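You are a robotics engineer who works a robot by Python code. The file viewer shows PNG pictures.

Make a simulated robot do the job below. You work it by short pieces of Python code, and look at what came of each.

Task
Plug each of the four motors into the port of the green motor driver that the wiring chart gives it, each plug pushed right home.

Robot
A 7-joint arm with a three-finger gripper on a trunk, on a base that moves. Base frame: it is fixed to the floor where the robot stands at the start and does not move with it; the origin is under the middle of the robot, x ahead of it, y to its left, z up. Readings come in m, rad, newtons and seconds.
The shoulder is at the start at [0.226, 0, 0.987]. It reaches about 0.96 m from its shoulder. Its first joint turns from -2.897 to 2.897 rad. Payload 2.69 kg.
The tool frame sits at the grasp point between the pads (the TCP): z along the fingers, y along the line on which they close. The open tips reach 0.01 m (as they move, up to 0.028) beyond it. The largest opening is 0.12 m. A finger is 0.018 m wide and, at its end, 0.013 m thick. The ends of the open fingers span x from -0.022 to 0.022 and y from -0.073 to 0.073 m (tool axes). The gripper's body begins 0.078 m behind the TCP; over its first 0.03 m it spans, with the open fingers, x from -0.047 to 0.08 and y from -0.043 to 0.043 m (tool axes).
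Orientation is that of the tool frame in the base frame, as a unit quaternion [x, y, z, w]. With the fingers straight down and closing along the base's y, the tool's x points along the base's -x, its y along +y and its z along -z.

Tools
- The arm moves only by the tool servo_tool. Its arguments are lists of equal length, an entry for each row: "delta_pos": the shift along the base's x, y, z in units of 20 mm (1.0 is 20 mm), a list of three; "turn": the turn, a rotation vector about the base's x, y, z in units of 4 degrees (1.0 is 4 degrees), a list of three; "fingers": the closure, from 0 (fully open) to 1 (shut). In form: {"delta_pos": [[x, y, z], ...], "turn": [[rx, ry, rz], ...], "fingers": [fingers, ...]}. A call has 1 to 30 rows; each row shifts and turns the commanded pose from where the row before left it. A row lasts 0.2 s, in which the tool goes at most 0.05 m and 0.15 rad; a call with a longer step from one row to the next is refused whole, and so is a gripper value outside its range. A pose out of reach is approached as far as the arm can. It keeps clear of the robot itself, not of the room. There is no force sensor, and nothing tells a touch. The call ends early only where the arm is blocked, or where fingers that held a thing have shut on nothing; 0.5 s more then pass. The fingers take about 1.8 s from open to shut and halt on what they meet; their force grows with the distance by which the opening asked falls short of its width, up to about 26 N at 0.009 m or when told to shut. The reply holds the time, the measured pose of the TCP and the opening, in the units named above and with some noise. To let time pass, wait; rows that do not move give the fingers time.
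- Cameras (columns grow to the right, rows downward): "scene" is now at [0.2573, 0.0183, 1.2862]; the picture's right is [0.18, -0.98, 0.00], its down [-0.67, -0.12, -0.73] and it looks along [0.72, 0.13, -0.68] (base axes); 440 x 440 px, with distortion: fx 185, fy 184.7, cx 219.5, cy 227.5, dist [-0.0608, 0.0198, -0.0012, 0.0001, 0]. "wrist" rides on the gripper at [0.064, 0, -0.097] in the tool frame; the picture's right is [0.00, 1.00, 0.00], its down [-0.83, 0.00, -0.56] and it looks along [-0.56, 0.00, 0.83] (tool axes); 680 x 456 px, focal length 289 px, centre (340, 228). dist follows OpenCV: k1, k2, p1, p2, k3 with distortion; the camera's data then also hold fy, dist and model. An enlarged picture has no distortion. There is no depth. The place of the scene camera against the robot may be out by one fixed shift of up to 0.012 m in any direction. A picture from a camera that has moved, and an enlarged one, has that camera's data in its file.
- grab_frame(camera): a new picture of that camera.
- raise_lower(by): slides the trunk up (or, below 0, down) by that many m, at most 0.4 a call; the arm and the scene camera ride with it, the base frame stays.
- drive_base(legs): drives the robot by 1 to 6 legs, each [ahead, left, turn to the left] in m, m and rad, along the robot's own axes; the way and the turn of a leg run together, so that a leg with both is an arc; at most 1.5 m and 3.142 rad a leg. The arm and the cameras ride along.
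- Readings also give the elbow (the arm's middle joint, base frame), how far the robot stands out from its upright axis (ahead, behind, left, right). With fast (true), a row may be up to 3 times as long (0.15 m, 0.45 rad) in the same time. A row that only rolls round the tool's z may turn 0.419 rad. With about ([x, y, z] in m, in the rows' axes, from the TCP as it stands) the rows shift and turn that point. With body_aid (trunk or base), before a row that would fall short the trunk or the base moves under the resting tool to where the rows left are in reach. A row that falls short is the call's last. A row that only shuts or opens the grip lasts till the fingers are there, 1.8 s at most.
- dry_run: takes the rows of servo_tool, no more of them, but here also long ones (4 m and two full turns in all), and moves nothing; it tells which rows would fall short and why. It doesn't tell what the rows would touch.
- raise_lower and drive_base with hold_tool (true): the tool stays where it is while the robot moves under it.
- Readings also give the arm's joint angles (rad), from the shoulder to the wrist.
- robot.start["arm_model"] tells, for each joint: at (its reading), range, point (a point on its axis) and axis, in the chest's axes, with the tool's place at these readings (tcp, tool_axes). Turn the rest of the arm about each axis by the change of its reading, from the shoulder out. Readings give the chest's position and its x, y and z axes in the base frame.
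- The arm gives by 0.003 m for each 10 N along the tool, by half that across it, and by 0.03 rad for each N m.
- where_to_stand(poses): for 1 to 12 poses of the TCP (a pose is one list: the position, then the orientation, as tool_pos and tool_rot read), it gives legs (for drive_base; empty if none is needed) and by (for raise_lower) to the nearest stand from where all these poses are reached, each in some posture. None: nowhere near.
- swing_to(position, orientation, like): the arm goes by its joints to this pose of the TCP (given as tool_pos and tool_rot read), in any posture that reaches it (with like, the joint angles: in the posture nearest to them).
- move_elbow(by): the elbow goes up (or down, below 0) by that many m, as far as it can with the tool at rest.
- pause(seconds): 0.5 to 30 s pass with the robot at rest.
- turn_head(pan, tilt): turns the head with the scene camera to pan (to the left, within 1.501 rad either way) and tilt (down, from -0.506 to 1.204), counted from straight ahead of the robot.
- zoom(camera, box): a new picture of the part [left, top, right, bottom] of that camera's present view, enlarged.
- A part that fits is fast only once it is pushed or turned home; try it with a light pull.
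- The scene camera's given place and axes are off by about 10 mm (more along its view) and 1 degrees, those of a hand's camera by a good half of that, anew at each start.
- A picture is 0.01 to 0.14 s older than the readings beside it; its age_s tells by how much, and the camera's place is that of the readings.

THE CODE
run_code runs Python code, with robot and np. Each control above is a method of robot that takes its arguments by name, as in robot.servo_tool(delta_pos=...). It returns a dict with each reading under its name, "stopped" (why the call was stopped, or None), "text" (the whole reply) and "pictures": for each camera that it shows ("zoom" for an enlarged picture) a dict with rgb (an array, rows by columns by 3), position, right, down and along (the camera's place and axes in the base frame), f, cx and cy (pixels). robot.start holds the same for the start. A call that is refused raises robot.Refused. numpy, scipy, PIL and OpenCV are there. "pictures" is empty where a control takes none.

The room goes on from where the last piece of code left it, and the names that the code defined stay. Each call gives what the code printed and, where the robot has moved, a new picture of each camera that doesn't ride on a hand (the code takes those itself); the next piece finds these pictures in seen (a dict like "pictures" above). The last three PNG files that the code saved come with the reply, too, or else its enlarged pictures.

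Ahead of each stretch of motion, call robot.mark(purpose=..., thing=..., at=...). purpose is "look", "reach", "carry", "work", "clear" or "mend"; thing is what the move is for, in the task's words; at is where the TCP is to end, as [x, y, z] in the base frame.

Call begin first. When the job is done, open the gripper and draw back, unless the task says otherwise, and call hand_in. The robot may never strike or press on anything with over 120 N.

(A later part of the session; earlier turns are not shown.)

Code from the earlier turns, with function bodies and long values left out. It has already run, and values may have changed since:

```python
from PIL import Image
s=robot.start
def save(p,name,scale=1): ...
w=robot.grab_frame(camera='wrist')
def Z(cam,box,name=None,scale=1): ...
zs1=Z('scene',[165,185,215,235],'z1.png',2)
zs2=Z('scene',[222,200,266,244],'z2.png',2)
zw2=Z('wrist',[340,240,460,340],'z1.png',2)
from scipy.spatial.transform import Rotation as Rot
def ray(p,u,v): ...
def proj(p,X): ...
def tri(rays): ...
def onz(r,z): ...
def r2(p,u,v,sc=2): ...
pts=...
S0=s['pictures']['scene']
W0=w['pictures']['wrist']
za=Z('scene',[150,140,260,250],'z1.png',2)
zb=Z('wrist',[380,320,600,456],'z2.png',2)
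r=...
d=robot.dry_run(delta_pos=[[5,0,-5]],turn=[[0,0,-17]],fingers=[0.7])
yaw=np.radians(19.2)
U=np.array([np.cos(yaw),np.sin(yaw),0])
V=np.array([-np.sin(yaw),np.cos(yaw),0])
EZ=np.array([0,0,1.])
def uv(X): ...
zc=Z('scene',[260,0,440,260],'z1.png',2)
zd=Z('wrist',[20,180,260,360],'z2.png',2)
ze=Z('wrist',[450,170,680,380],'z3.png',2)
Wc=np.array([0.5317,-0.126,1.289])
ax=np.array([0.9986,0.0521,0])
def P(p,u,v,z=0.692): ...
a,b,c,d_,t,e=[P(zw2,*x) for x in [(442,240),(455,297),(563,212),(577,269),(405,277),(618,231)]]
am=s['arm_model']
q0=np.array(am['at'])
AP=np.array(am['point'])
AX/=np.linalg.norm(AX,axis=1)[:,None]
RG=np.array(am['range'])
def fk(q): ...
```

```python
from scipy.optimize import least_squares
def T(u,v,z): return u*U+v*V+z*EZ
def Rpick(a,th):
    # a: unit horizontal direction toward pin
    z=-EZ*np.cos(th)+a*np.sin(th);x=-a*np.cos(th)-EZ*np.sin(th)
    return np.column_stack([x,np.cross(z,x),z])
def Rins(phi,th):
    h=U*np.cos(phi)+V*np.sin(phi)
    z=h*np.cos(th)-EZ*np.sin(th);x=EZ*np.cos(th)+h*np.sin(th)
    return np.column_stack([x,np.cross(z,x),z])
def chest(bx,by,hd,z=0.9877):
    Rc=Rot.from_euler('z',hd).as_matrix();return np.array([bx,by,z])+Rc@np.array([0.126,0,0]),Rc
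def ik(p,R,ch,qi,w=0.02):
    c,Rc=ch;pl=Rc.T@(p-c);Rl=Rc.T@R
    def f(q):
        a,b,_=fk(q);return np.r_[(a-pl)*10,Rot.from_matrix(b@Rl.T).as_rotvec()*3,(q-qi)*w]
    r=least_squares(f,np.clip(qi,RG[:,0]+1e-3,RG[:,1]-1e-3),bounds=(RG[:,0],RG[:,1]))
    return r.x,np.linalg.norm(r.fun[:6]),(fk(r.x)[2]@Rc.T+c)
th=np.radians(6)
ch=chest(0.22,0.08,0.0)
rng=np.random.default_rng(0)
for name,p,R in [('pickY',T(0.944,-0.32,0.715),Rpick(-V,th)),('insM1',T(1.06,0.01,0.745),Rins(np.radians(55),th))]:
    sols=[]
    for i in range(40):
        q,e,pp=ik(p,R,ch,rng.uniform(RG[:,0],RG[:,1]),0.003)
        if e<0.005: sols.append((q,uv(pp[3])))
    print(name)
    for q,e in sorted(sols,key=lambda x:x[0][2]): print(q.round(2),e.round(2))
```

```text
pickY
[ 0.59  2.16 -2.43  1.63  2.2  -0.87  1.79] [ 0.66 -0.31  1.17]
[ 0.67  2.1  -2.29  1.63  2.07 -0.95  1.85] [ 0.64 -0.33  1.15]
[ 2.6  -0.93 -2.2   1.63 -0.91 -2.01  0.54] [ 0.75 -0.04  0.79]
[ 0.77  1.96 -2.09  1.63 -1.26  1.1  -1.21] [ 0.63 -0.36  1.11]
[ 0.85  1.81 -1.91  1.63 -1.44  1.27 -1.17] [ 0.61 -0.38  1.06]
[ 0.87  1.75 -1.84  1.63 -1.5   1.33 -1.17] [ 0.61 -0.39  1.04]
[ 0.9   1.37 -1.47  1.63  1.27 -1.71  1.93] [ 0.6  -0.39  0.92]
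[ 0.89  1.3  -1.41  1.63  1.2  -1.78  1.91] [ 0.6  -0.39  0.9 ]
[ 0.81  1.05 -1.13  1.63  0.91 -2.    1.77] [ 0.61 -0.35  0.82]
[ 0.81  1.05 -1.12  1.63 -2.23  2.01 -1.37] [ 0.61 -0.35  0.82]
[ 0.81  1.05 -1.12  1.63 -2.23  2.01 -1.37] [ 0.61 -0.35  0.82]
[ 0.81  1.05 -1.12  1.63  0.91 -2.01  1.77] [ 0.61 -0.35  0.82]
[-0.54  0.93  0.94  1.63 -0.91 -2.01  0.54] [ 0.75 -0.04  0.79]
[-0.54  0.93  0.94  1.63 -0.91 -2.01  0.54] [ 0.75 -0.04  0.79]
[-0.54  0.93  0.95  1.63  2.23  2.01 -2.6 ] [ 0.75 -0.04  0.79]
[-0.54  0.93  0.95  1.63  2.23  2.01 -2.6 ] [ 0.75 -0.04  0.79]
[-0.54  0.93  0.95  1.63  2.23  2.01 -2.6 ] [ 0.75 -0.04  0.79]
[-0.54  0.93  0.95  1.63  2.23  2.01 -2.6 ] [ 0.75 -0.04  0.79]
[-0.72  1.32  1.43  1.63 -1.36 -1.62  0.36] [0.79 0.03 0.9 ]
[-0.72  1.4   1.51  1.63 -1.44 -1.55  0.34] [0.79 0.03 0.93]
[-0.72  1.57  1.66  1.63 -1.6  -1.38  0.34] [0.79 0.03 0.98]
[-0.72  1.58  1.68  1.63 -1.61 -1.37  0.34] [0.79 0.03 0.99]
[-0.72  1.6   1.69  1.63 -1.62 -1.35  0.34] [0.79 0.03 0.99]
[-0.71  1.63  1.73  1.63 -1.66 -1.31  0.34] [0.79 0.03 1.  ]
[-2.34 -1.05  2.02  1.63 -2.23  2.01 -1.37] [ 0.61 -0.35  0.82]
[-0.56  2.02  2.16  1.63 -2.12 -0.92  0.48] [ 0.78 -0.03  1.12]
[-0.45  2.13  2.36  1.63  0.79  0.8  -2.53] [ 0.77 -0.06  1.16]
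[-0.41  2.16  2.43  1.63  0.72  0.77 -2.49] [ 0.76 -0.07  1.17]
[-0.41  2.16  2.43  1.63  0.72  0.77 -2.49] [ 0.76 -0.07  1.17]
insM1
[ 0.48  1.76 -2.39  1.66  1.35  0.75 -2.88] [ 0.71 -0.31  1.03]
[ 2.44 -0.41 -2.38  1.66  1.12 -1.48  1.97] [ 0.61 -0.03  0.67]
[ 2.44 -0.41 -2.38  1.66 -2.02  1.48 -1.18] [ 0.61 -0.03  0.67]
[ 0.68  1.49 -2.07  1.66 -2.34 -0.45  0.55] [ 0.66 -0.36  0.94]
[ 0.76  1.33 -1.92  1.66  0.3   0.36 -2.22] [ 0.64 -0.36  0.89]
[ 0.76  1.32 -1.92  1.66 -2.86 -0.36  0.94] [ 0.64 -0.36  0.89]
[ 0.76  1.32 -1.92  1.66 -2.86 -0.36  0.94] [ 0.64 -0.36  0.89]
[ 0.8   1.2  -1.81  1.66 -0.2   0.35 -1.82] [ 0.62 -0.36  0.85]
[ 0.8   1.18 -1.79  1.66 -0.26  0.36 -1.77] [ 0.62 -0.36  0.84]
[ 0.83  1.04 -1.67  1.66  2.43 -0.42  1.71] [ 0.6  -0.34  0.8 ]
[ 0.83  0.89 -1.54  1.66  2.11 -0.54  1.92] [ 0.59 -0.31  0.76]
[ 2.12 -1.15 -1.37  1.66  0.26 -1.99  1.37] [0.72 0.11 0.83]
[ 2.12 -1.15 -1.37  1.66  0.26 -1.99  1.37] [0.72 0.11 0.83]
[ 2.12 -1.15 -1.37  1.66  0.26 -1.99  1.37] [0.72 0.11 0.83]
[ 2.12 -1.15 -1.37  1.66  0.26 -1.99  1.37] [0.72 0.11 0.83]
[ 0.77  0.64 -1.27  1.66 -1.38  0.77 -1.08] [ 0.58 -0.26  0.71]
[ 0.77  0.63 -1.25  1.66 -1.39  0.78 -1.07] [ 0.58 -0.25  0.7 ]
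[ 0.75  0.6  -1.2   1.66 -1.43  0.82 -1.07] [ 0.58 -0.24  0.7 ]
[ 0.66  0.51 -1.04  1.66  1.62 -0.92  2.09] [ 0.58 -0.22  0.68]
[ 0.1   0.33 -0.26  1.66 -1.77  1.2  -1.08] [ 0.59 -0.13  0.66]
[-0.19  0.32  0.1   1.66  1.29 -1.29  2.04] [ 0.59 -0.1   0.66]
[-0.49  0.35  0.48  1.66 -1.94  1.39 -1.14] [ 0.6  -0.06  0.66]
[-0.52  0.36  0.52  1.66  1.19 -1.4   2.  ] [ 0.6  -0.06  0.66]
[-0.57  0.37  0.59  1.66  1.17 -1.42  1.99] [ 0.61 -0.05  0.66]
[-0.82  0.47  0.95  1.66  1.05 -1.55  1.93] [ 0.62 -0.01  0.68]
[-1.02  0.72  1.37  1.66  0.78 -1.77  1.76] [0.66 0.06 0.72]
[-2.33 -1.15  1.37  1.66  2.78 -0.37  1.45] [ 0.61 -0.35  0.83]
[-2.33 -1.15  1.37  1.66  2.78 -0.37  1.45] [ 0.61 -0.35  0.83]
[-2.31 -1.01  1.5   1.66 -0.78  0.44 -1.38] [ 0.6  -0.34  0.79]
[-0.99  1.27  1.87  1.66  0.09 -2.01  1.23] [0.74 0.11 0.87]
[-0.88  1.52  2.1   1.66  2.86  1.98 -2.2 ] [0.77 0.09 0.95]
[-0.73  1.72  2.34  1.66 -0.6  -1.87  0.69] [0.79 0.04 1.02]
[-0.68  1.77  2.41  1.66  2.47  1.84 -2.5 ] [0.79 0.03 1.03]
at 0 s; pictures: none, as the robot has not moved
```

```python
plugs={'yellow':(0.944,-0.329),'red':(0.812,-0.324),'green':(0.992,-0.333),'blue':(0.882,-0.263)}
ports={'yellow':0.03,'red':-0.01,'green':-0.05,'blue':-0.09}
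for (bx,by,hd) in [(0.22,0.13,0),(0.20,0.17,0),(0.24,0.08,0.33),(0.22,0.12,0.33)]:
  ch=chest(bx,by,hd);print((bx,by,hd),'base uv',uv(np.array([bx,by,0])),'shoulder',uv(ch[0]+ch[1]@np.array([.1,0,0])))
  q=np.array([0.85,1.7,-1.8,1.63,-1.5,1.35,-1.17])
  for k in plugs:
    R=Rpick(-V,th);q,e,pp=ik(T(*plugs[k],0.692)-R@np.array([-0.01,0,0.022]),R,ch,q);print(' ',k,'pick',q.round(2),round(e,3),uv(pp[3]).round(2))
    R=Rins(np.radians(60),th);q,e,pp=ik(T(1.07,ports[k],0.732)-R@np.array([-0.01,0,0.022]),R,ch,q);print(' ',k,'ins ',q.round(2),round(e,3),uv(pp[3]).round(2),uv(pp[5]).round(3))
```

```text
(0.22, 0.13, 0) base uv [0.2505 0.0504 0.    ] shoulder [ 0.4639 -0.0239  0.9877]
  yellow pick [ 0.95  1.72 -1.82  1.6  -1.53  1.35 -1.26] 0.0 [ 0.6  -0.36  1.03]
  yellow ins  [ 0.89  0.84 -1.44  1.6  -1.    0.79 -1.3 ] 0.0 [ 0.59 -0.27  0.75] [ 0.942 -0.191  0.769]
  red pick [ 1.31  1.7  -1.76  2.04 -1.64  1.38 -1.17] 0.0 [ 0.47 -0.38  1.03]
  red ins  [ 0.91  0.82 -1.37  1.54 -1.    0.9  -1.32] 0.0 [ 0.58 -0.27  0.75] [ 0.942 -0.231  0.769]
  green pick [ 0.83  1.62 -1.74  1.4  -1.59  1.44 -1.33] 0.0 [ 0.64 -0.34  1.  ]
  green ins  [ 0.92  0.83 -1.32  1.47 -0.97  1.   -1.36] 0.0 [ 0.58 -0.27  0.75] [ 0.942 -0.271  0.769]
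  blue pick [ 1.08  1.58 -1.68  1.94 -1.7   1.52 -1.04] 0.0 [ 0.55 -0.37  0.99]
  blue ins  [ 0.9   0.81 -1.2   1.39 -1.    1.12 -1.38] 0.0 [ 0.58 -0.27  0.75] [ 0.942 -0.311  0.769]
(0.2, 0.17, 0) base uv [0.2448 0.0948 0.    ] shoulder [0.4582 0.0204 0.9877]
  yellow pick [ 0.95  1.7  -1.83  1.48 -1.52  1.35 -1.39] 0.0 [ 0.59 -0.31  1.03]
  yellow ins  [ 0.9   0.88 -1.41  1.51 -0.91  0.87 -1.37] 0.0 [ 0.58 -0.23  0.76] [ 0.942 -0.191  0.769]
  red pick [ 1.32  1.7  -1.77  1.92 -1.62  1.37 -1.3 ] 0.0 [ 0.46 -0.34  1.03]
  red ins  [ 0.91  0.87 -1.35  1.44 -0.91  0.98 -1.4 ] 0.0 [ 0.58 -0.23  0.76] [ 0.942 -0.231  0.769]
  green pick [ 0.82  1.63 -1.76  1.27 -1.56  1.42 -1.46] 0.0 [ 0.63 -0.3   1.  ]
  green ins  [ 0.91  0.89 -1.3   1.35 -0.87  1.07 -1.44] 0.0 [ 0.58 -0.24  0.77] [ 0.942 -0.271  0.769]
  blue pick [ 1.11  1.6  -1.7   1.84 -1.67  1.48 -1.16] 0.0 [ 0.54 -0.33  0.99]
  blue ins  [ 0.88  0.88 -1.18  1.25 -0.92  1.2  -1.45] 0.0 [ 0.59 -0.24  0.77] [ 0.942 -0.311  0.769]
(0.24, 0.08, 0.33) base uv [ 0.253  -0.0034  0.    ] shoulder [ 0.479  -0.0045  0.9877]
  yellow pick [ 1.32  1.75 -1.85  1.62 -1.51  1.32 -1.3 ] 0.0 [ 0.6  -0.34  1.04]
  yellow ins  [ 1.29  0.86 -1.49  1.63 -0.96  0.81 -1.33] 0.0 [ 0.59 -0.26  0.75] [ 0.942 -0.191  0.769]
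  red pick [ 1.69  1.72 -1.78  2.03 -1.63  1.36 -1.23] 0.0 [ 0.47 -0.36  1.03]
  red ins  [ 1.31  0.83 -1.41  1.57 -0.97  0.93 -1.34] 0.0 [ 0.58 -0.26  0.75] [ 0.942 -0.231  0.769]
  green pick [ 1.21  1.64 -1.75  1.42 -1.58  1.42 -1.36] 0.0 [ 0.64 -0.33  1.  ]
  green ins  [ 1.31  0.84 -1.35  1.49 -0.94  1.02 -1.38] 0.0 [ 0.58 -0.26  0.75] [ 0.942 -0.271  0.769]
  blue pick [ 1.47  1.58 -1.69  1.95 -1.69  1.51 -1.08] 0.0 [ 0.55 -0.36  0.99]
  blue ins  [ 1.29  0.82 -1.22  1.4  -0.98  1.15 -1.39] 0.0 [ 0.59 -0.26  0.75] [ 0.942 -0.311  0.769]
(0.22, 0.12, 0.33) base uv [0.2472 0.041  0.    ] shoulder [0.4732 0.0398 0.9877]
  yellow pick [ 1.32  1.73 -1.85  1.49 -1.5   1.32 -1.43] 0.0 [ 0.59 -0.3   1.03]
  yellow ins  [ 1.3   0.9  -1.45  1.54 -0.87  0.89 -1.4 ] 0.0 [ 0.58 -0.22  0.77] [ 0.942 -0.191  0.769]
  red pick [ 1.69  1.72 -1.78  1.91 -1.61  1.34 -1.35] 0.0 [ 0.46 -0.32  1.03]
  red ins  [ 1.3   0.89 -1.38  1.46 -0.88  1.   -1.42] 0.0 [ 0.58 -0.22  0.77] [ 0.942 -0.231  0.769]
  green pick [ 1.2   1.64 -1.78  1.28 -1.55  1.4  -1.49] 0.0 [ 0.64 -0.28  1.01]
  green ins  [ 1.3   0.91 -1.33  1.36 -0.84  1.1  -1.46] 0.0 [ 0.58 -0.23  0.77] [ 0.942 -0.271  0.769]
  blue pick [ 1.49  1.61 -1.71  1.85 -1.67  1.47 -1.2 ] 0.0 [ 0.54 -0.32  1.  ]
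  blue ins  [ 1.26  0.89 -1.21  1.25 -0.89  1.23 -1.47] 0.0 [ 0.59 -0.22  0.77] [ 0.942 -0.311  0.769]
at 0 s; pictures: none, as the robot has not moved
```

```python
ch0=chest(0,0,0)
Rh=Rpick(-V,th);ph=T(0.944,-0.315,0.90)-np.array([0.22,0.13,0])
qh,e,pp=ik(ph,Rh,ch0,np.array([0.9,2.0,-1.7,1.5,-1.4,1.5,-1.25]));print(ph,qh,e,pp[3])
for t in np.linspace(0,1,11):
    a,b,pp=fk(q0+(qh-q0)*t);print(round(t,1),(a+ch0[0]).round(2),b[:,2].round(2),(pp[3]+ch0[0]).round(2),(pp[5]+ch0[0]).round(2))
R0=Rot.from_quat(s['tool_rot']).as_matrix()
print(robot.dry_run(delta_pos=[((ph-np.array(s['tool_pos']))/0.02).tolist()],turn=[(Rot.from_matrix(Rh@R0.T).as_rotvec()/np.radians(4)).tolist()],fingers=[0.7])['text'])
```

```text
[ 0.7751 -0.117   0.9   ] [ 0.9698  1.9796 -1.6166  1.5307 -1.2627  1.5668 -1.3585] 3.367515821236181e-05 [ 0.4422 -0.2531  1.1294]
0.0 [ 0.53 -0.13  1.05] [ 0. -0. -1.] [0.49 0.2  1.14] [ 0.53 -0.13  1.29]
0.1 [ 0.44 -0.18  1.13] [-0.11 -0.22 -0.97] [0.51 0.16 1.15] [ 0.46 -0.13  1.36]
0.2 [ 0.33 -0.17  1.21] [-0.3  -0.32 -0.9 ] [0.53 0.11 1.15] [ 0.4  -0.09  1.42]
0.3 [ 0.24 -0.1   1.26] [-0.51 -0.29 -0.81] [0.54 0.07 1.15] [ 0.36 -0.03  1.45]
0.4 [0.21 0.02 1.29] [-0.65 -0.12 -0.75] [0.55 0.02 1.16] [0.36 0.05 1.47]
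0.5 [0.24 0.14 1.28] [-0.68  0.11 -0.72] [ 0.55 -0.02  1.16] [0.4  0.12 1.45]
0.6 [0.34 0.24 1.24] [-0.58  0.33 -0.75] [ 0.54 -0.07  1.15] [0.47 0.16 1.42]
0.7 [0.48 0.27 1.17] [-0.37  0.44 -0.82] [ 0.53 -0.12  1.15] [0.56 0.17 1.37]
0.8 [0.63 0.22 1.08] [-0.14  0.39 -0.91] [ 0.51 -0.17  1.14] [0.66 0.12 1.3 ]
0.9 [0.74 0.08 0.99] [ 0.02  0.19 -0.98] [ 0.48 -0.21  1.14] [0.73 0.03 1.22]
1.0 [ 0.78 -0.12  0.9 ] [ 0.03 -0.1  -0.99] [ 0.44 -0.25  1.13] [ 0.77 -0.09  1.13]
would fall short: row 1 (row 1: joint 6, 7 at its end (1 is at the shoulder); short by 0.058 m and 0.262 rad; another posture of the arm reaches the last pose; with body_aid the robot looks for a place from which the rows are in reach)
at 0 s; pictures: scene
```

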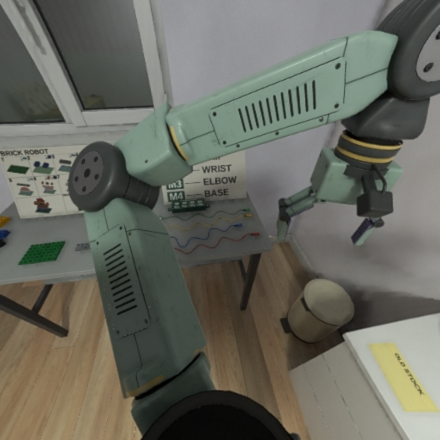

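```python
LOG=[];cur=s
def note(r,show=True):
    global cur
    if 'tool_pos' in r: cur=r;LOG.append(r)
    if show: print(r['text']); print('stopped',r['stopped'])
    return r
robot.mark(purpose='reach',thing='yellow motor plug',at=ph.tolist())
try:
    note(robot.swing_to(position=ph.tolist(),orientation=Rot.from_matrix(Rh).as_quat().tolist(),like=qh.tolist()))
except robot.Refused as ex: print('refused',ex)
```

```text
clock: 6.9
tool_pos: [0.7749, -0.1181, 0.9009]
tool_rot: [0.579, 0.814, -0.031, 0.043]
opening: 0.1199
joint angles: [0.972, 1.967, -1.6, 1.532, -1.278, 1.581, -1.353]
elbow: [0.4449, -0.2545, 1.1263]
trunk travel left (down, up): [-0.564, 0.049]
robot x, y, heading: [-0.0017, -0.0012, 0.004]
stands out: [0.856, 0.306, 0.306, 0.331]
chest position: [0.1271, -0.0, 0.9877]
chest axes: [[1.0, 0.0, 0.0], [0.0, 1.0, 0.0], [0.0, 0.0, 1.0]]
head pan, tilt: [0.178, 0.747]
stopped None
at 7 s; pictures: scene
```

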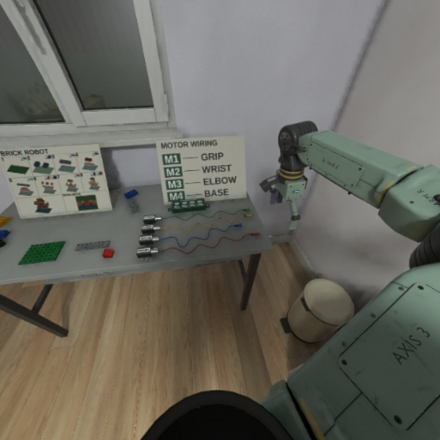

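```python
S1=seen['scene']
z=Z('scene',[128,130,268,270],'z1.png',2)
z=Z('scene',[130,208,184,262],'z2.png',2)
W1=robot.grab_frame(camera='wrist')['pictures']['wrist'];save(W1,'z3.png',2)
print({a:b for a,b in W1.items() if a!='rgb'});print(cur['tool_rot'],cur['joint angles'])
```

```text
{'position': array([ 0.7502, -0.0475,  0.9886]), 'right': array([ 0.943 ,  0.3326, -0.0001]), 'down': array([ 0.2549, -0.7225,  0.6426]), 'along': array([ 0.2137, -0.606 , -0.7662]), 'f': 289.1, 'cx': 340.0, 'cy': 228.0, 'age_s': 0.027}
[0.579, 0.814, -0.031, 0.043] [0.972, 1.967, -1.6, 1.532, -1.278, 1.581, -1.353]
at 7 s; pictures: z1.png, z2.png, z3.png
```

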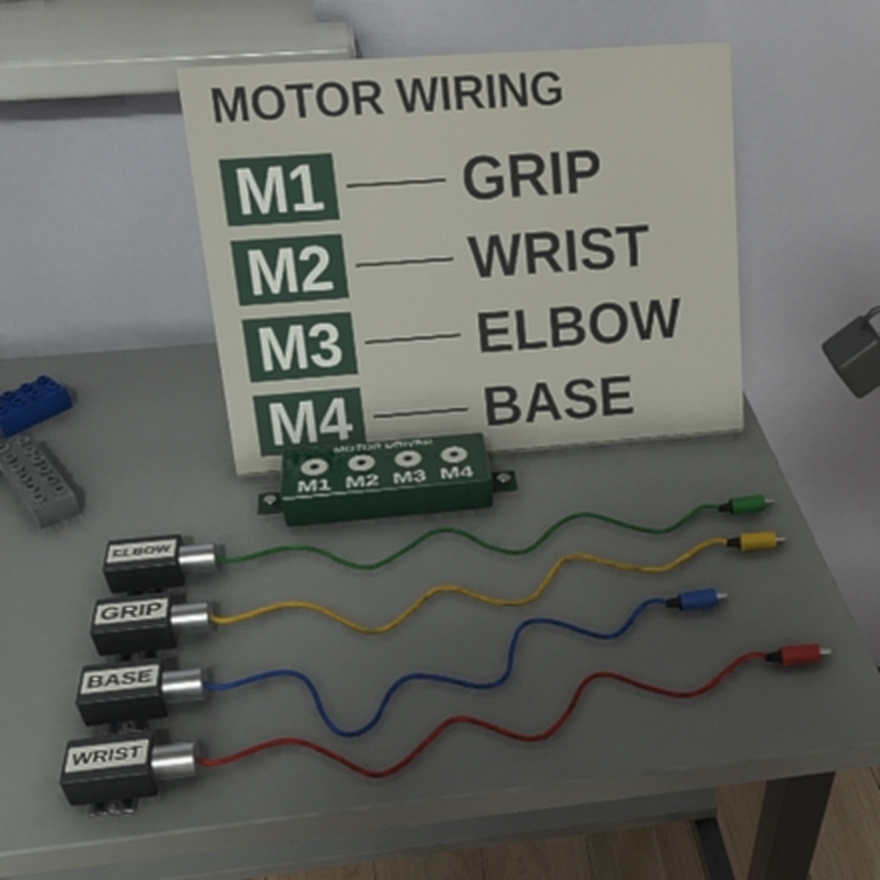

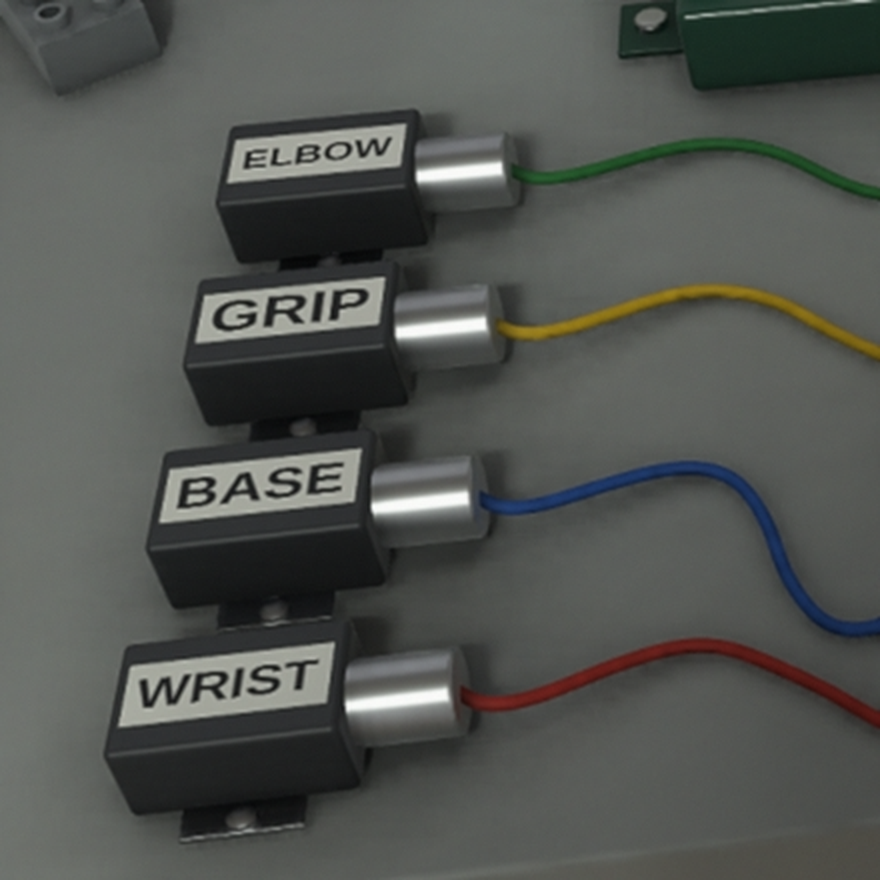

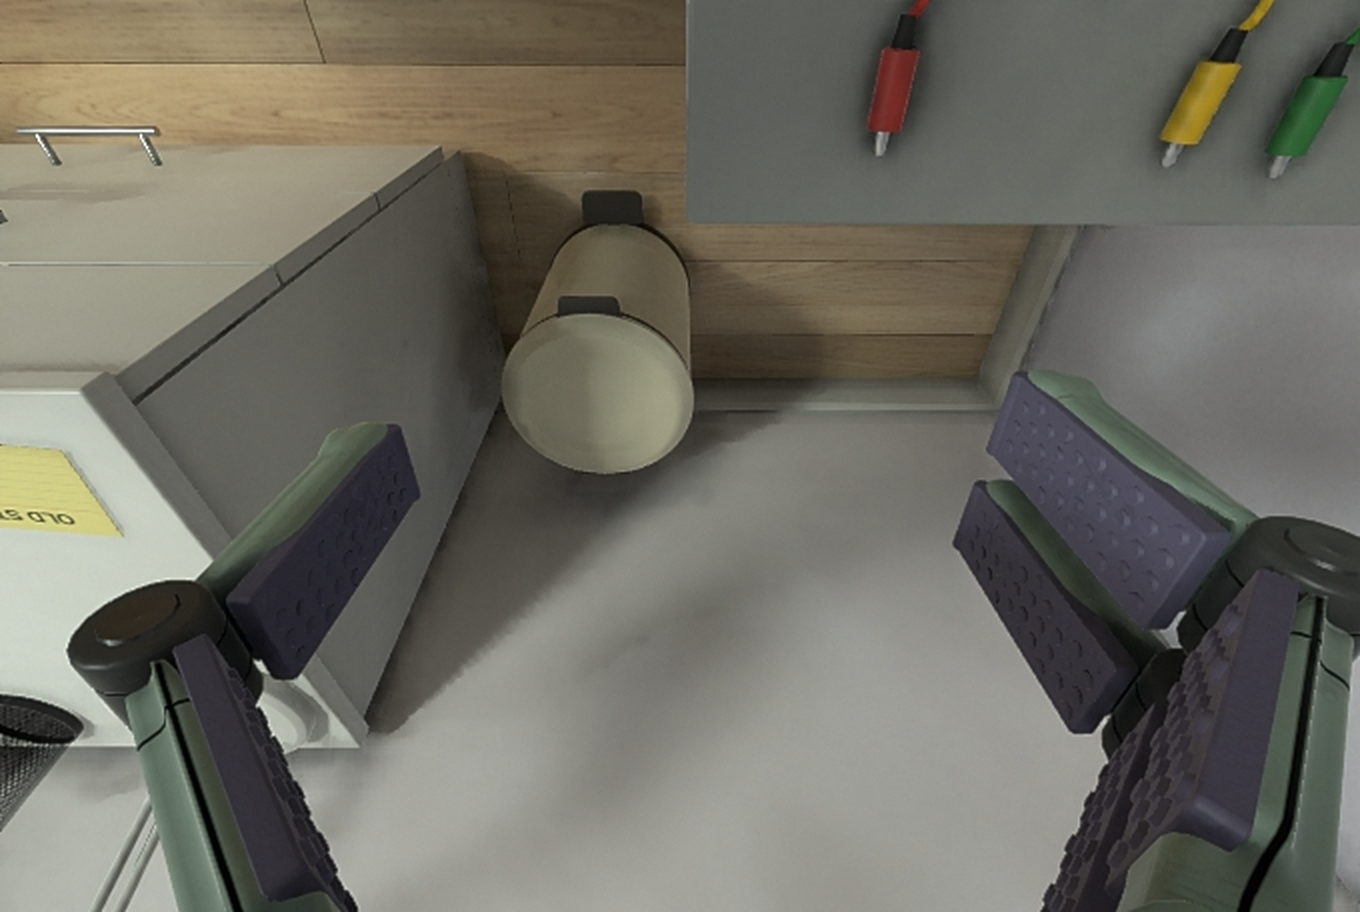

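```python
W1a=Z('wrist',[390,0,510,90]);W1b=Z('wrist',[560,0,680,95])
robot.mark(purpose='reach',thing='yellow motor plug',at=T(0.944,-0.315,0.90).tolist())
note(robot.drive_base(legs=[[0.22,0.13,0]]))
W2=robot.grab_frame(camera='wrist')['pictures']['wrist'];save(W2,'z3.png',2)
print({a:b for a,b in W2.items() if a!='rgb'})
```

```text
clock: 9.1
tool_pos: [0.997, 0.0148, 0.8996]
tool_rot: [0.577, 0.815, -0.031, 0.044]
opening: 0.1199
joint angles: [0.97, 1.967, -1.602, 1.531, -1.279, 1.58, -1.353]
elbow: [0.6675, -0.1237, 1.126]
trunk travel left (down, up): [-0.564, 0.049]
robot x, y, heading: [0.2243, 0.1296, 0.007]
stands out: [0.857, 0.306, 0.306, 0.331]
chest position: [0.3475, 0.1295, 0.9875]
chest axes: [[1.0, 0.0039, -0.0001], [-0.0039, 1.0, -0.0001], [0.0001, 0.0001, 1.0]]
head pan, tilt: [0.178, 0.747]
stopped None
{'position': array([0.9714, 0.0848, 0.9898]), 'right': array([ 0.9417,  0.3363, -0.0001]), 'down': array([ 0.2577, -0.7215,  0.6427]), 'along': array([ 0.2162, -0.6053, -0.7661]), 'f': 289.1, 'cx': 340.0, 'cy': 228.0, 'age_s': 0.033}
at 9 s; pictures: scene, z3.png
```

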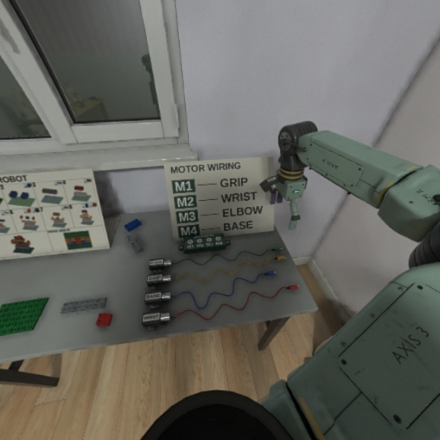

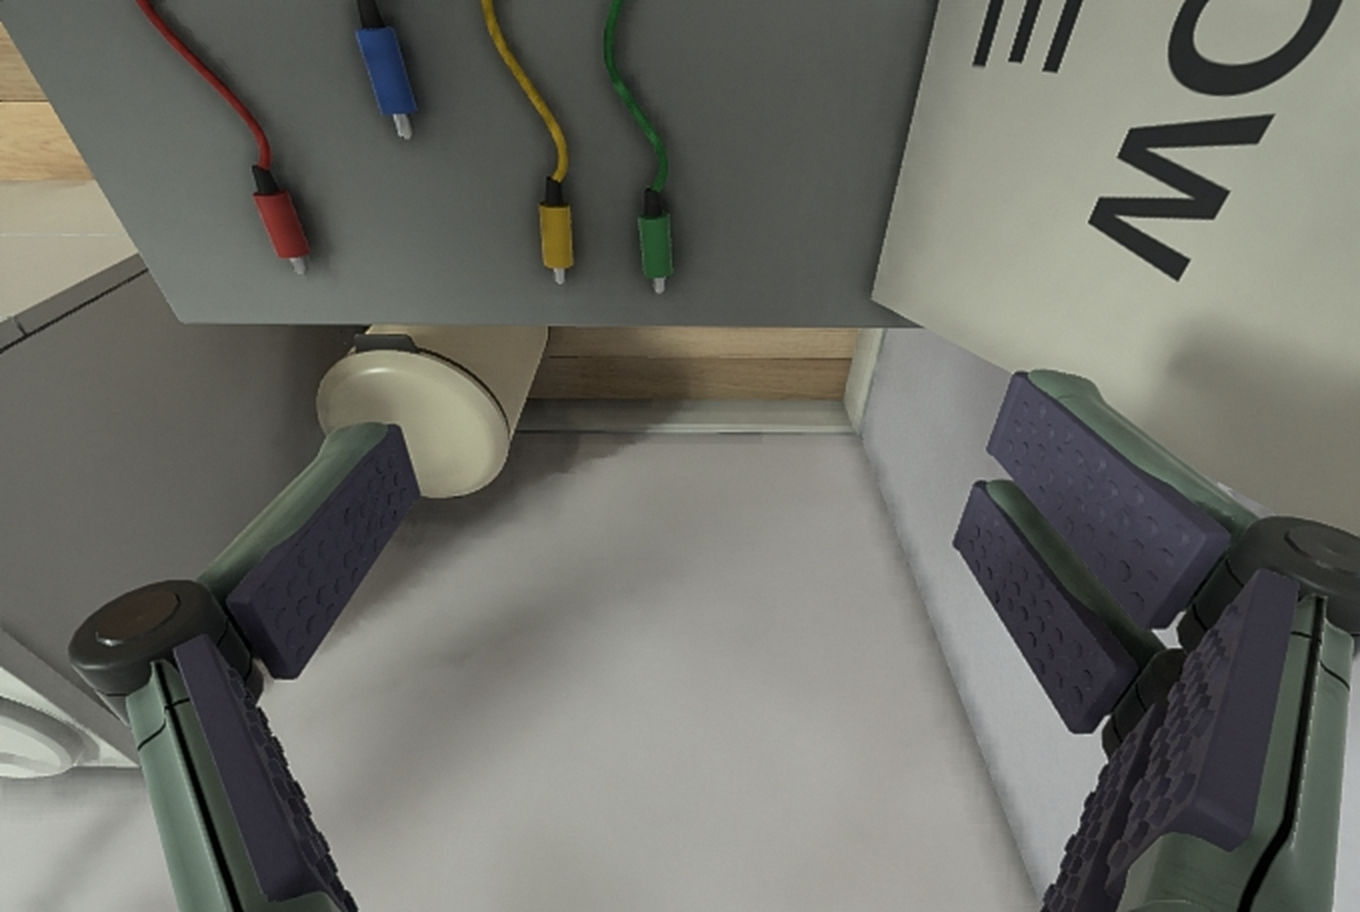

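```python
S2=seen['scene'];print({a:b for a,b in S2.items() if a!='rgb'})
p1={'red tip':(879,155),'red tail':(911,16),'yel tip':(1165,166),'yel tail':(1239,30),'grn tip':(1273,177),'grn tail':(1346,44)}
p2={'red tip':(302,273),'red tail':(261,168),'yel tip':(560,283),'yel tail':(554,179),'grn tip':(659,293),'grn tail':(653,190)}
for k in p1:
    a=r2(zs2,*pts[k][0]);b=r2(zw2,*pts[k][1]);c=r2(W1,*p1[k]);d=r2(W2,*p2[k])
    print(k)
    for n,rs in dict(S0W0=[a,b],S0W1=[a,c],W0W1=[b,c],W1W2=[c,d],W0W2=[b,d]).items():
        X,e=tri(rs);print('  ',n,uv(X),e)
S2a=Z('scene',[255,240,311,296],'z1.png',2);S2b=Z('scene',[175,215,235,275],'z2.png',2)
W2a=Z('wrist',[110,0,350,160],'z3.png',2)
```

```text
{'position': array([0.4786, 0.1487, 1.2861]), 'right': array([ 0.1815, -0.9834,  0.    ]), 'down': array([-0.6682, -0.1234, -0.7337]), 'along': array([ 0.7215,  0.1331, -0.6795]), 'f': 185.0, 'cx': 219.5, 'cy': 227.5, 'fy': 184.7, 'dist': array([-0.0608,  0.0198, -0.0012,  0.0001,  0.    ]), 'model': 'radial', 'age_s': 0.025}
red tip
   S0W0 [ 0.8116 -0.3484  0.6919] [0.0013, 0.0013]
   S0W1 [ 0.7776 -0.3406  0.7269] [0.0089, 0.0089]
   W0W1 [ 0.7714 -0.3441  0.7359] [0.0028, 0.0028]
   W1W2 [ 0.7727 -0.3472  0.7328] [0.0005, 0.0005]
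   W0W2 [ 0.7734 -0.3439  0.7337] [0.0022, 0.0022]
red tail
   S0W0 [ 0.8132 -0.2987  0.692 ] [0.0008, 0.0008]
   S0W1 [ 0.7831 -0.2959  0.7192] [0.0092, 0.0092]
   W0W1 [ 0.7734 -0.2998  0.735 ] [0.0034, 0.0034]
   W1W2 [ 0.7741 -0.3028  0.7325] [0.0004, 0.0004]
   W0W2 [ 0.7749 -0.2992  0.734 ] [0.0028, 0.0028]
yel tip
   S0W0 [ 0.9424 -0.3525  0.6924] [0.0026, 0.0026]
   S0W1 [ 0.9047 -0.3464  0.7218] [0.0095, 0.0095]
   W0W1 [ 0.8822 -0.3465  0.7413] [0.0028, 0.0028]
   W1W2 [ 0.8902 -0.3511  0.7322] [0.0003, 0.0003]
   W0W2 [ 0.8904 -0.3473  0.7343] [0.0024, 0.0024]
yel tail
   S0W0 [ 0.9464 -0.3032  0.6916] [0.0022, 0.0022]
   S0W1 [ 0.9191 -0.3019  0.7091] [0.0094, 0.0094]
   W0W1 [ 0.8876 -0.3032  0.7385] [0.0032, 0.0032]
   W1W2 [ 0.8932 -0.3064  0.7312] [0.0004, 0.0004]
   W0W2 [ 0.8935 -0.3027  0.7342] [0.0024, 0.0024]
grn tip
   S0W0 [ 0.993  -0.3573  0.6932] [0.0028, 0.0028]
   S0W1 [ 0.9655 -0.3548  0.7111] [0.0091, 0.0091]
   W0W1 [ 0.924  -0.3498  0.7445] [0.0025, 0.0025]
   W1W2 [ 0.9361 -0.355   0.7331] [0.0002, 0.0002]
   W0W2 [ 0.9358 -0.3514  0.7352] [0.0023, 0.0023]
grn tail
   S0W0 [ 0.9924 -0.3078  0.6913] [0.0027, 0.0027]
   S0W1 [ 0.9731 -0.3081  0.7011] [0.009, 0.009]
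   W0W1 [ 0.9274 -0.3071  0.7388] [0.0031, 0.0031]
   W1W2 [ 0.9343 -0.3103  0.7315] [0.0004, 0.0004]
   W0W2 [ 0.934  -0.3067  0.7343] [0.0024, 0.0024]
at 9 s; pictures: z1.png, z2.png, z3.png
```

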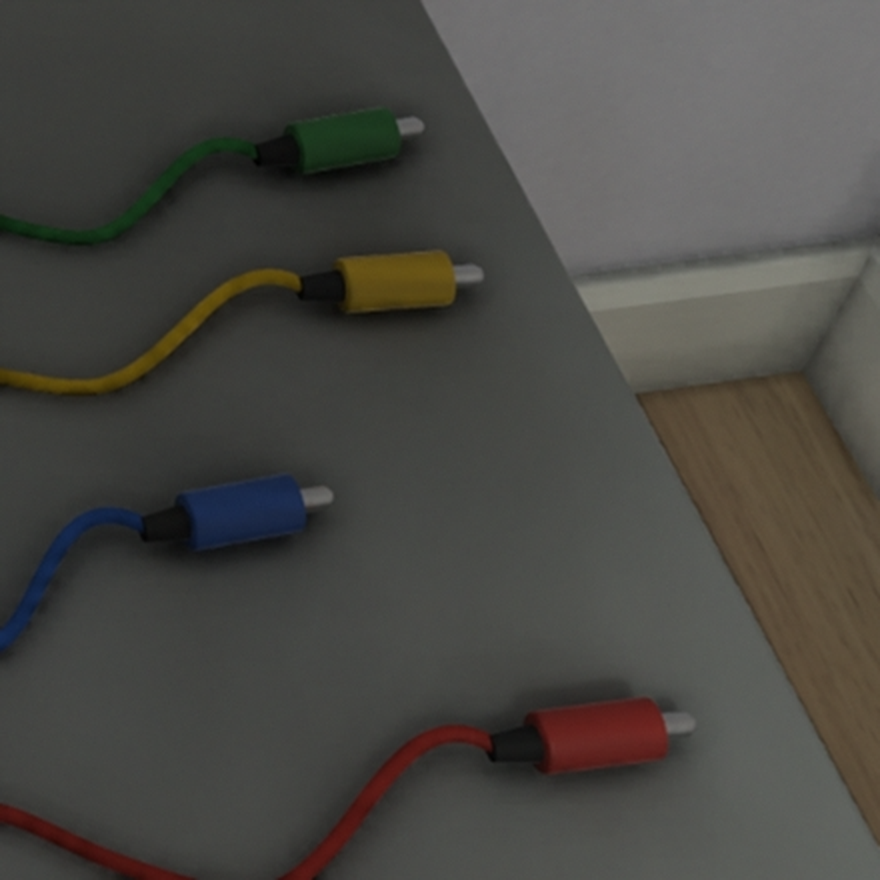

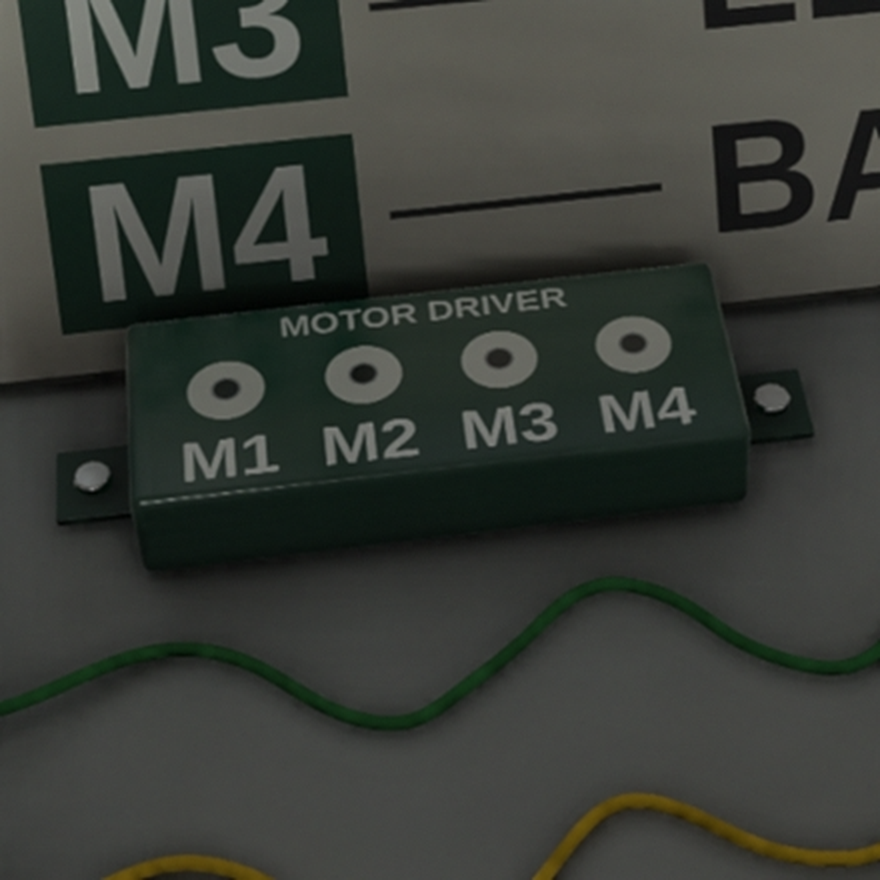

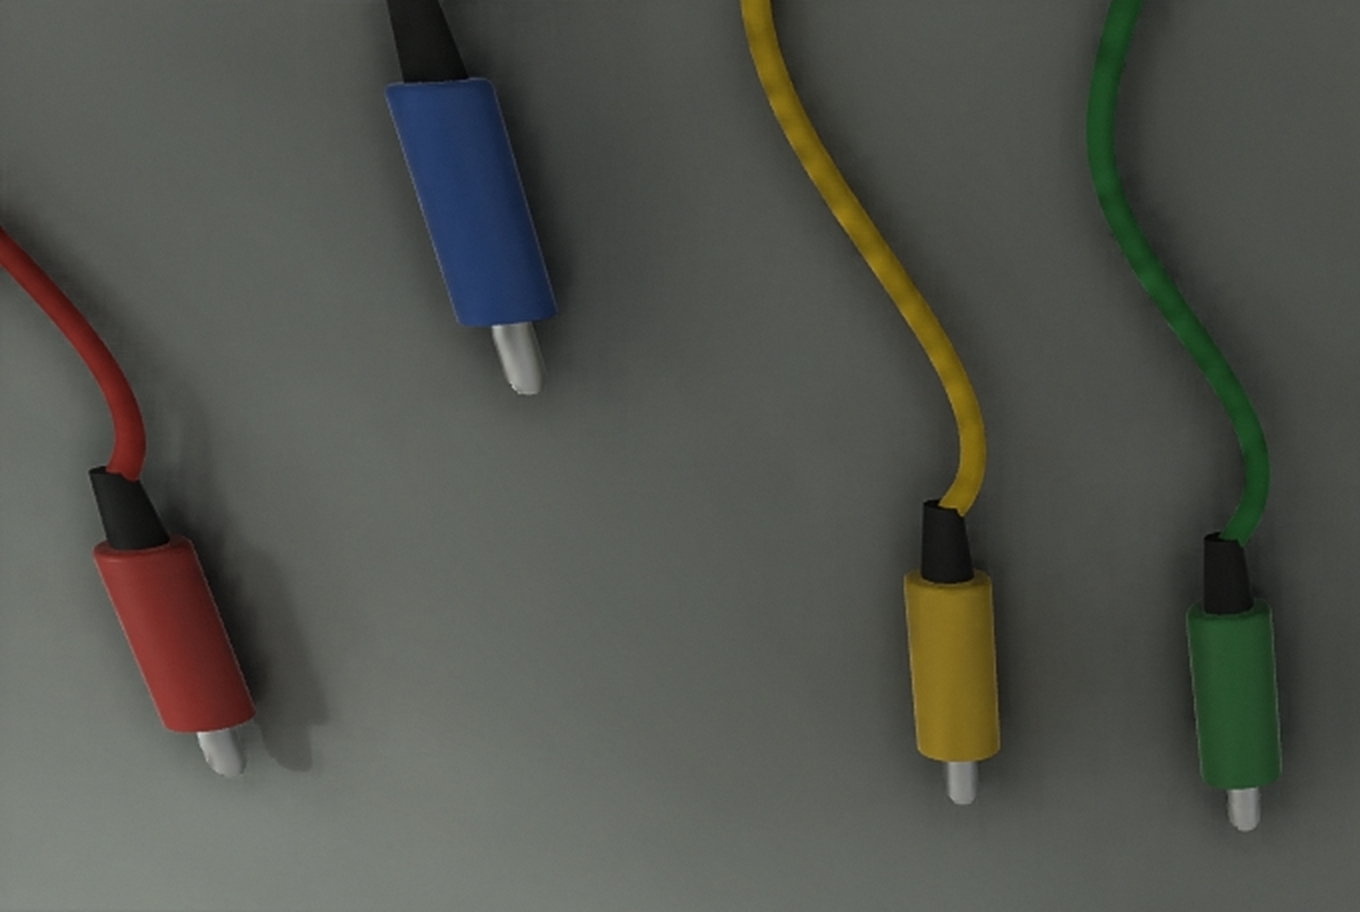

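```python
def Rc(p): 
    M=np.column_stack([p['right'],p['down'],p['along']]);u_,_,vt=np.linalg.svd(M);return u_@vt
# nominal camera in tool frame
for W,r in [(W0,s),(W1,LOG[0]),(W2,LOG[1])]:
    Rt=Rot.from_quat(r['tool_rot']).as_matrix()
    print(Rt.T@(W['position']-np.array(r['tool_pos'])),(Rt.T@Rc(W)).T.ravel())
    a,b,_=fk(np.array(r['joint angles']));C=np.array(r['chest axes']).T
    print('  fk',C@a+r['chest position'],r['tool_pos'],((C@b).T@Rc(W)).T.ravel())
al=np.radians(33.85);RTC=np.array([[0,1,0],[-np.cos(al),0,-np.sin(al)],[-np.sin(al),0,np.cos(al)]]).T;PTC=np.array([0.064,0,-0.097])
def ptool(p,X,R=RTC,t=PTC,sc=2):
    c=R.T@(np.array(X)-t);return (np.array([p['cx'],p['cy']])+p['f']*c[:2]/c[2]+.5)*sc-.5
for X,o in [((.009,-.06,.01),(985,167)),((-.009,-.06,.01),(1037,345))]: print(ptool(zd,X),o,zd['f'])
for X,o in [((.022,.06,.01),(608,70)),((.004,.06,.01),(551,238)),((-.004,.06,.01),(523,308)),((-.022,.06,.01),(476,442))]: print(ptool(ze,X),o,ze['f'])
F0a=Z('wrist',[150,200,240,260],'z1.png',2);F0b=Z('wrist',[440,180,590,280],'z2.png',2)
im=np.hstack([W1a['rgb'][:,170:510],W1b['rgb']]);Image.fromarray(im).resize((im.shape[1]*2,im.shape[0]*2),Image.LANCZOS).save('z3.png')
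```

```text
[ 0.0628 -0.0004 -0.0952] [ 0.0041  1.      0.0008 -0.8321  0.0039 -0.5546 -0.5546  0.0017  0.8321]
  fk [ 0.5327 -0.1263  1.0538] [0.5311, -0.1264, 1.0535] [ 0.0048  1.     -0.0011 -0.8325  0.0034 -0.554  -0.554   0.0036  0.8325]
[ 0.0651 -0.0002 -0.0951] [ 0.0048  1.     -0.0011 -0.8299  0.0034 -0.5579 -0.5579  0.0036  0.8299]
  fk [ 0.7759 -0.1175  0.901 ] [0.7749, -0.1181, 0.9009] [ 0.0052  1.      0.0005 -0.8302  0.0046 -0.5574 -0.5574  0.0024  0.8302]
[ 0.0644 -0.0009 -0.0977] [ 0.0043  1.     -0.0002 -0.8307  0.0035 -0.5566 -0.5566  0.0026  0.8308]
  fk [0.9973 0.0148 0.9002] [0.997, 0.0148, 0.8996] [ 0.0047  1.      0.0002 -0.8308  0.0041 -0.5565 -0.5565  0.0025  0.8309]
[958.5329  73.0486] (985, 167) 732.3
[1015.4563  255.2924] (1037, 345) 732.3
[554.8887 -24.1502] (608, 70) 627.7
[499.8729 151.9859] (551, 238) 627.7
[478.2155 221.3234] (523, 308) 627.7
[434.6464 360.8125] (476, 442) 627.7
at 9 s; pictures: z1.png, z2.png
```

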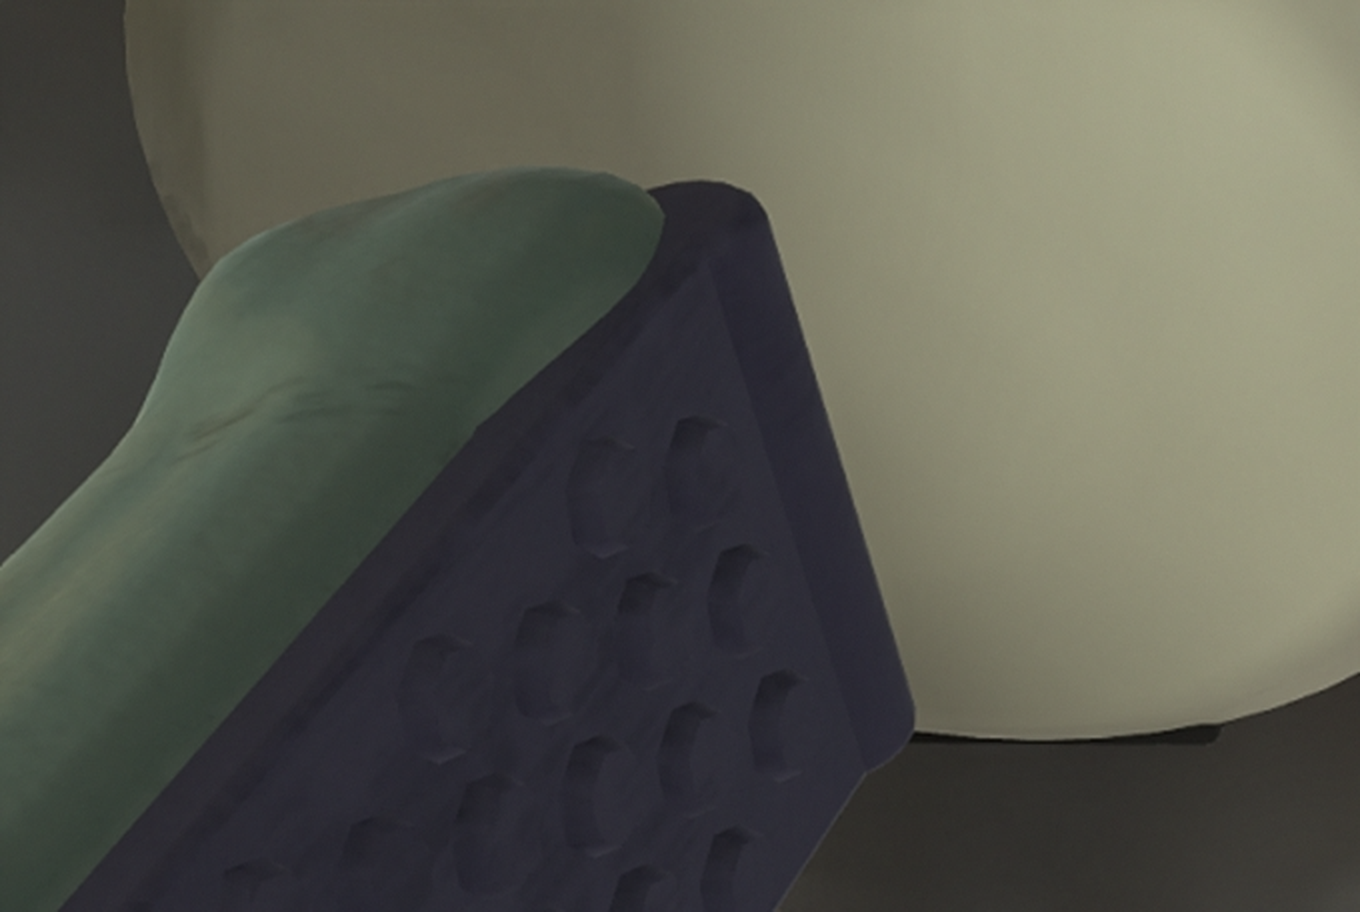

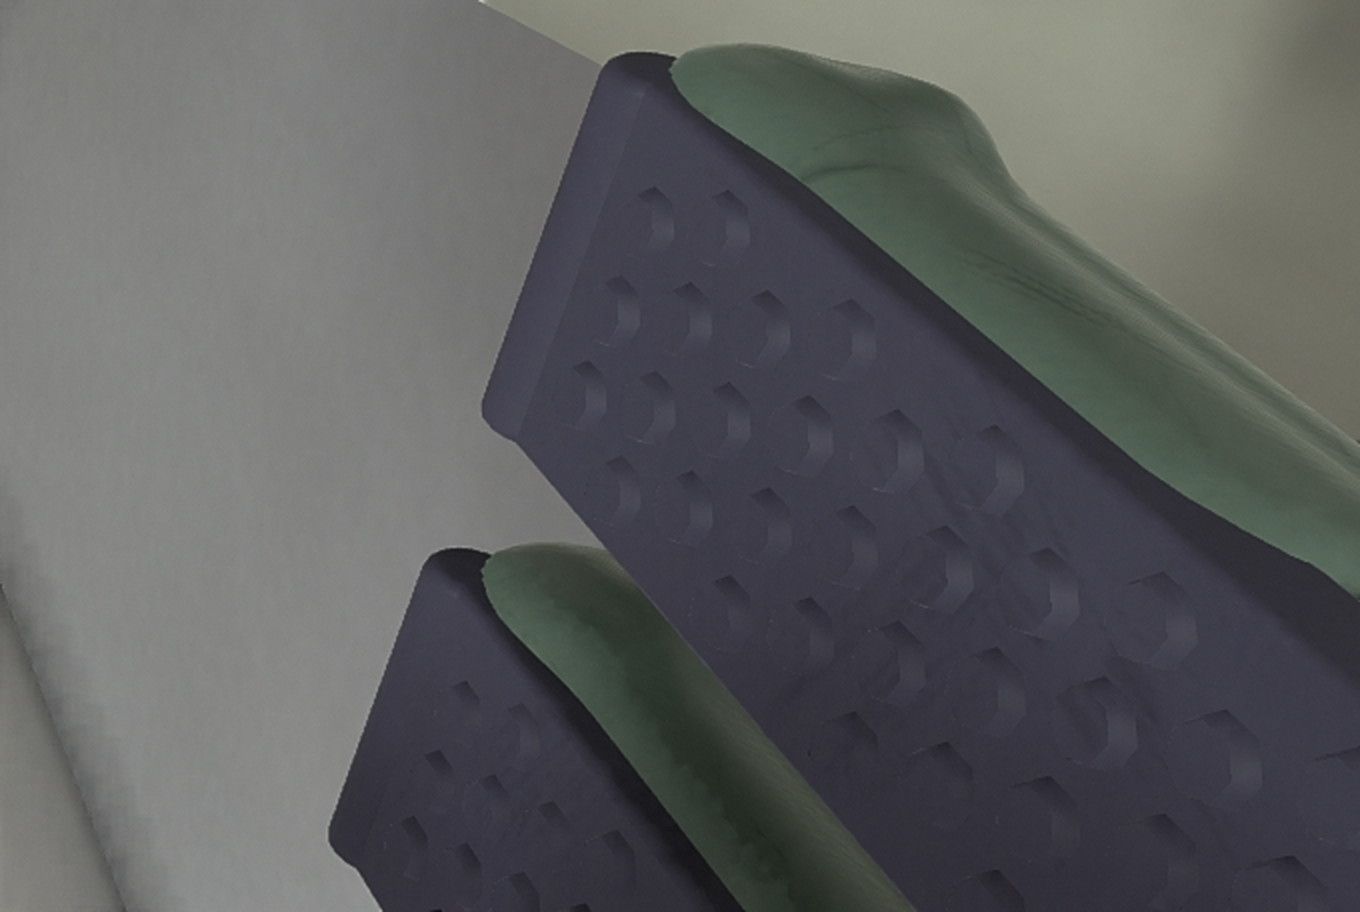

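```python
save(W1a,'a1.png',2);save(W1b,'a2.png',2)
```

```text
at 9 s; pictures: a1.png, a2.png
```

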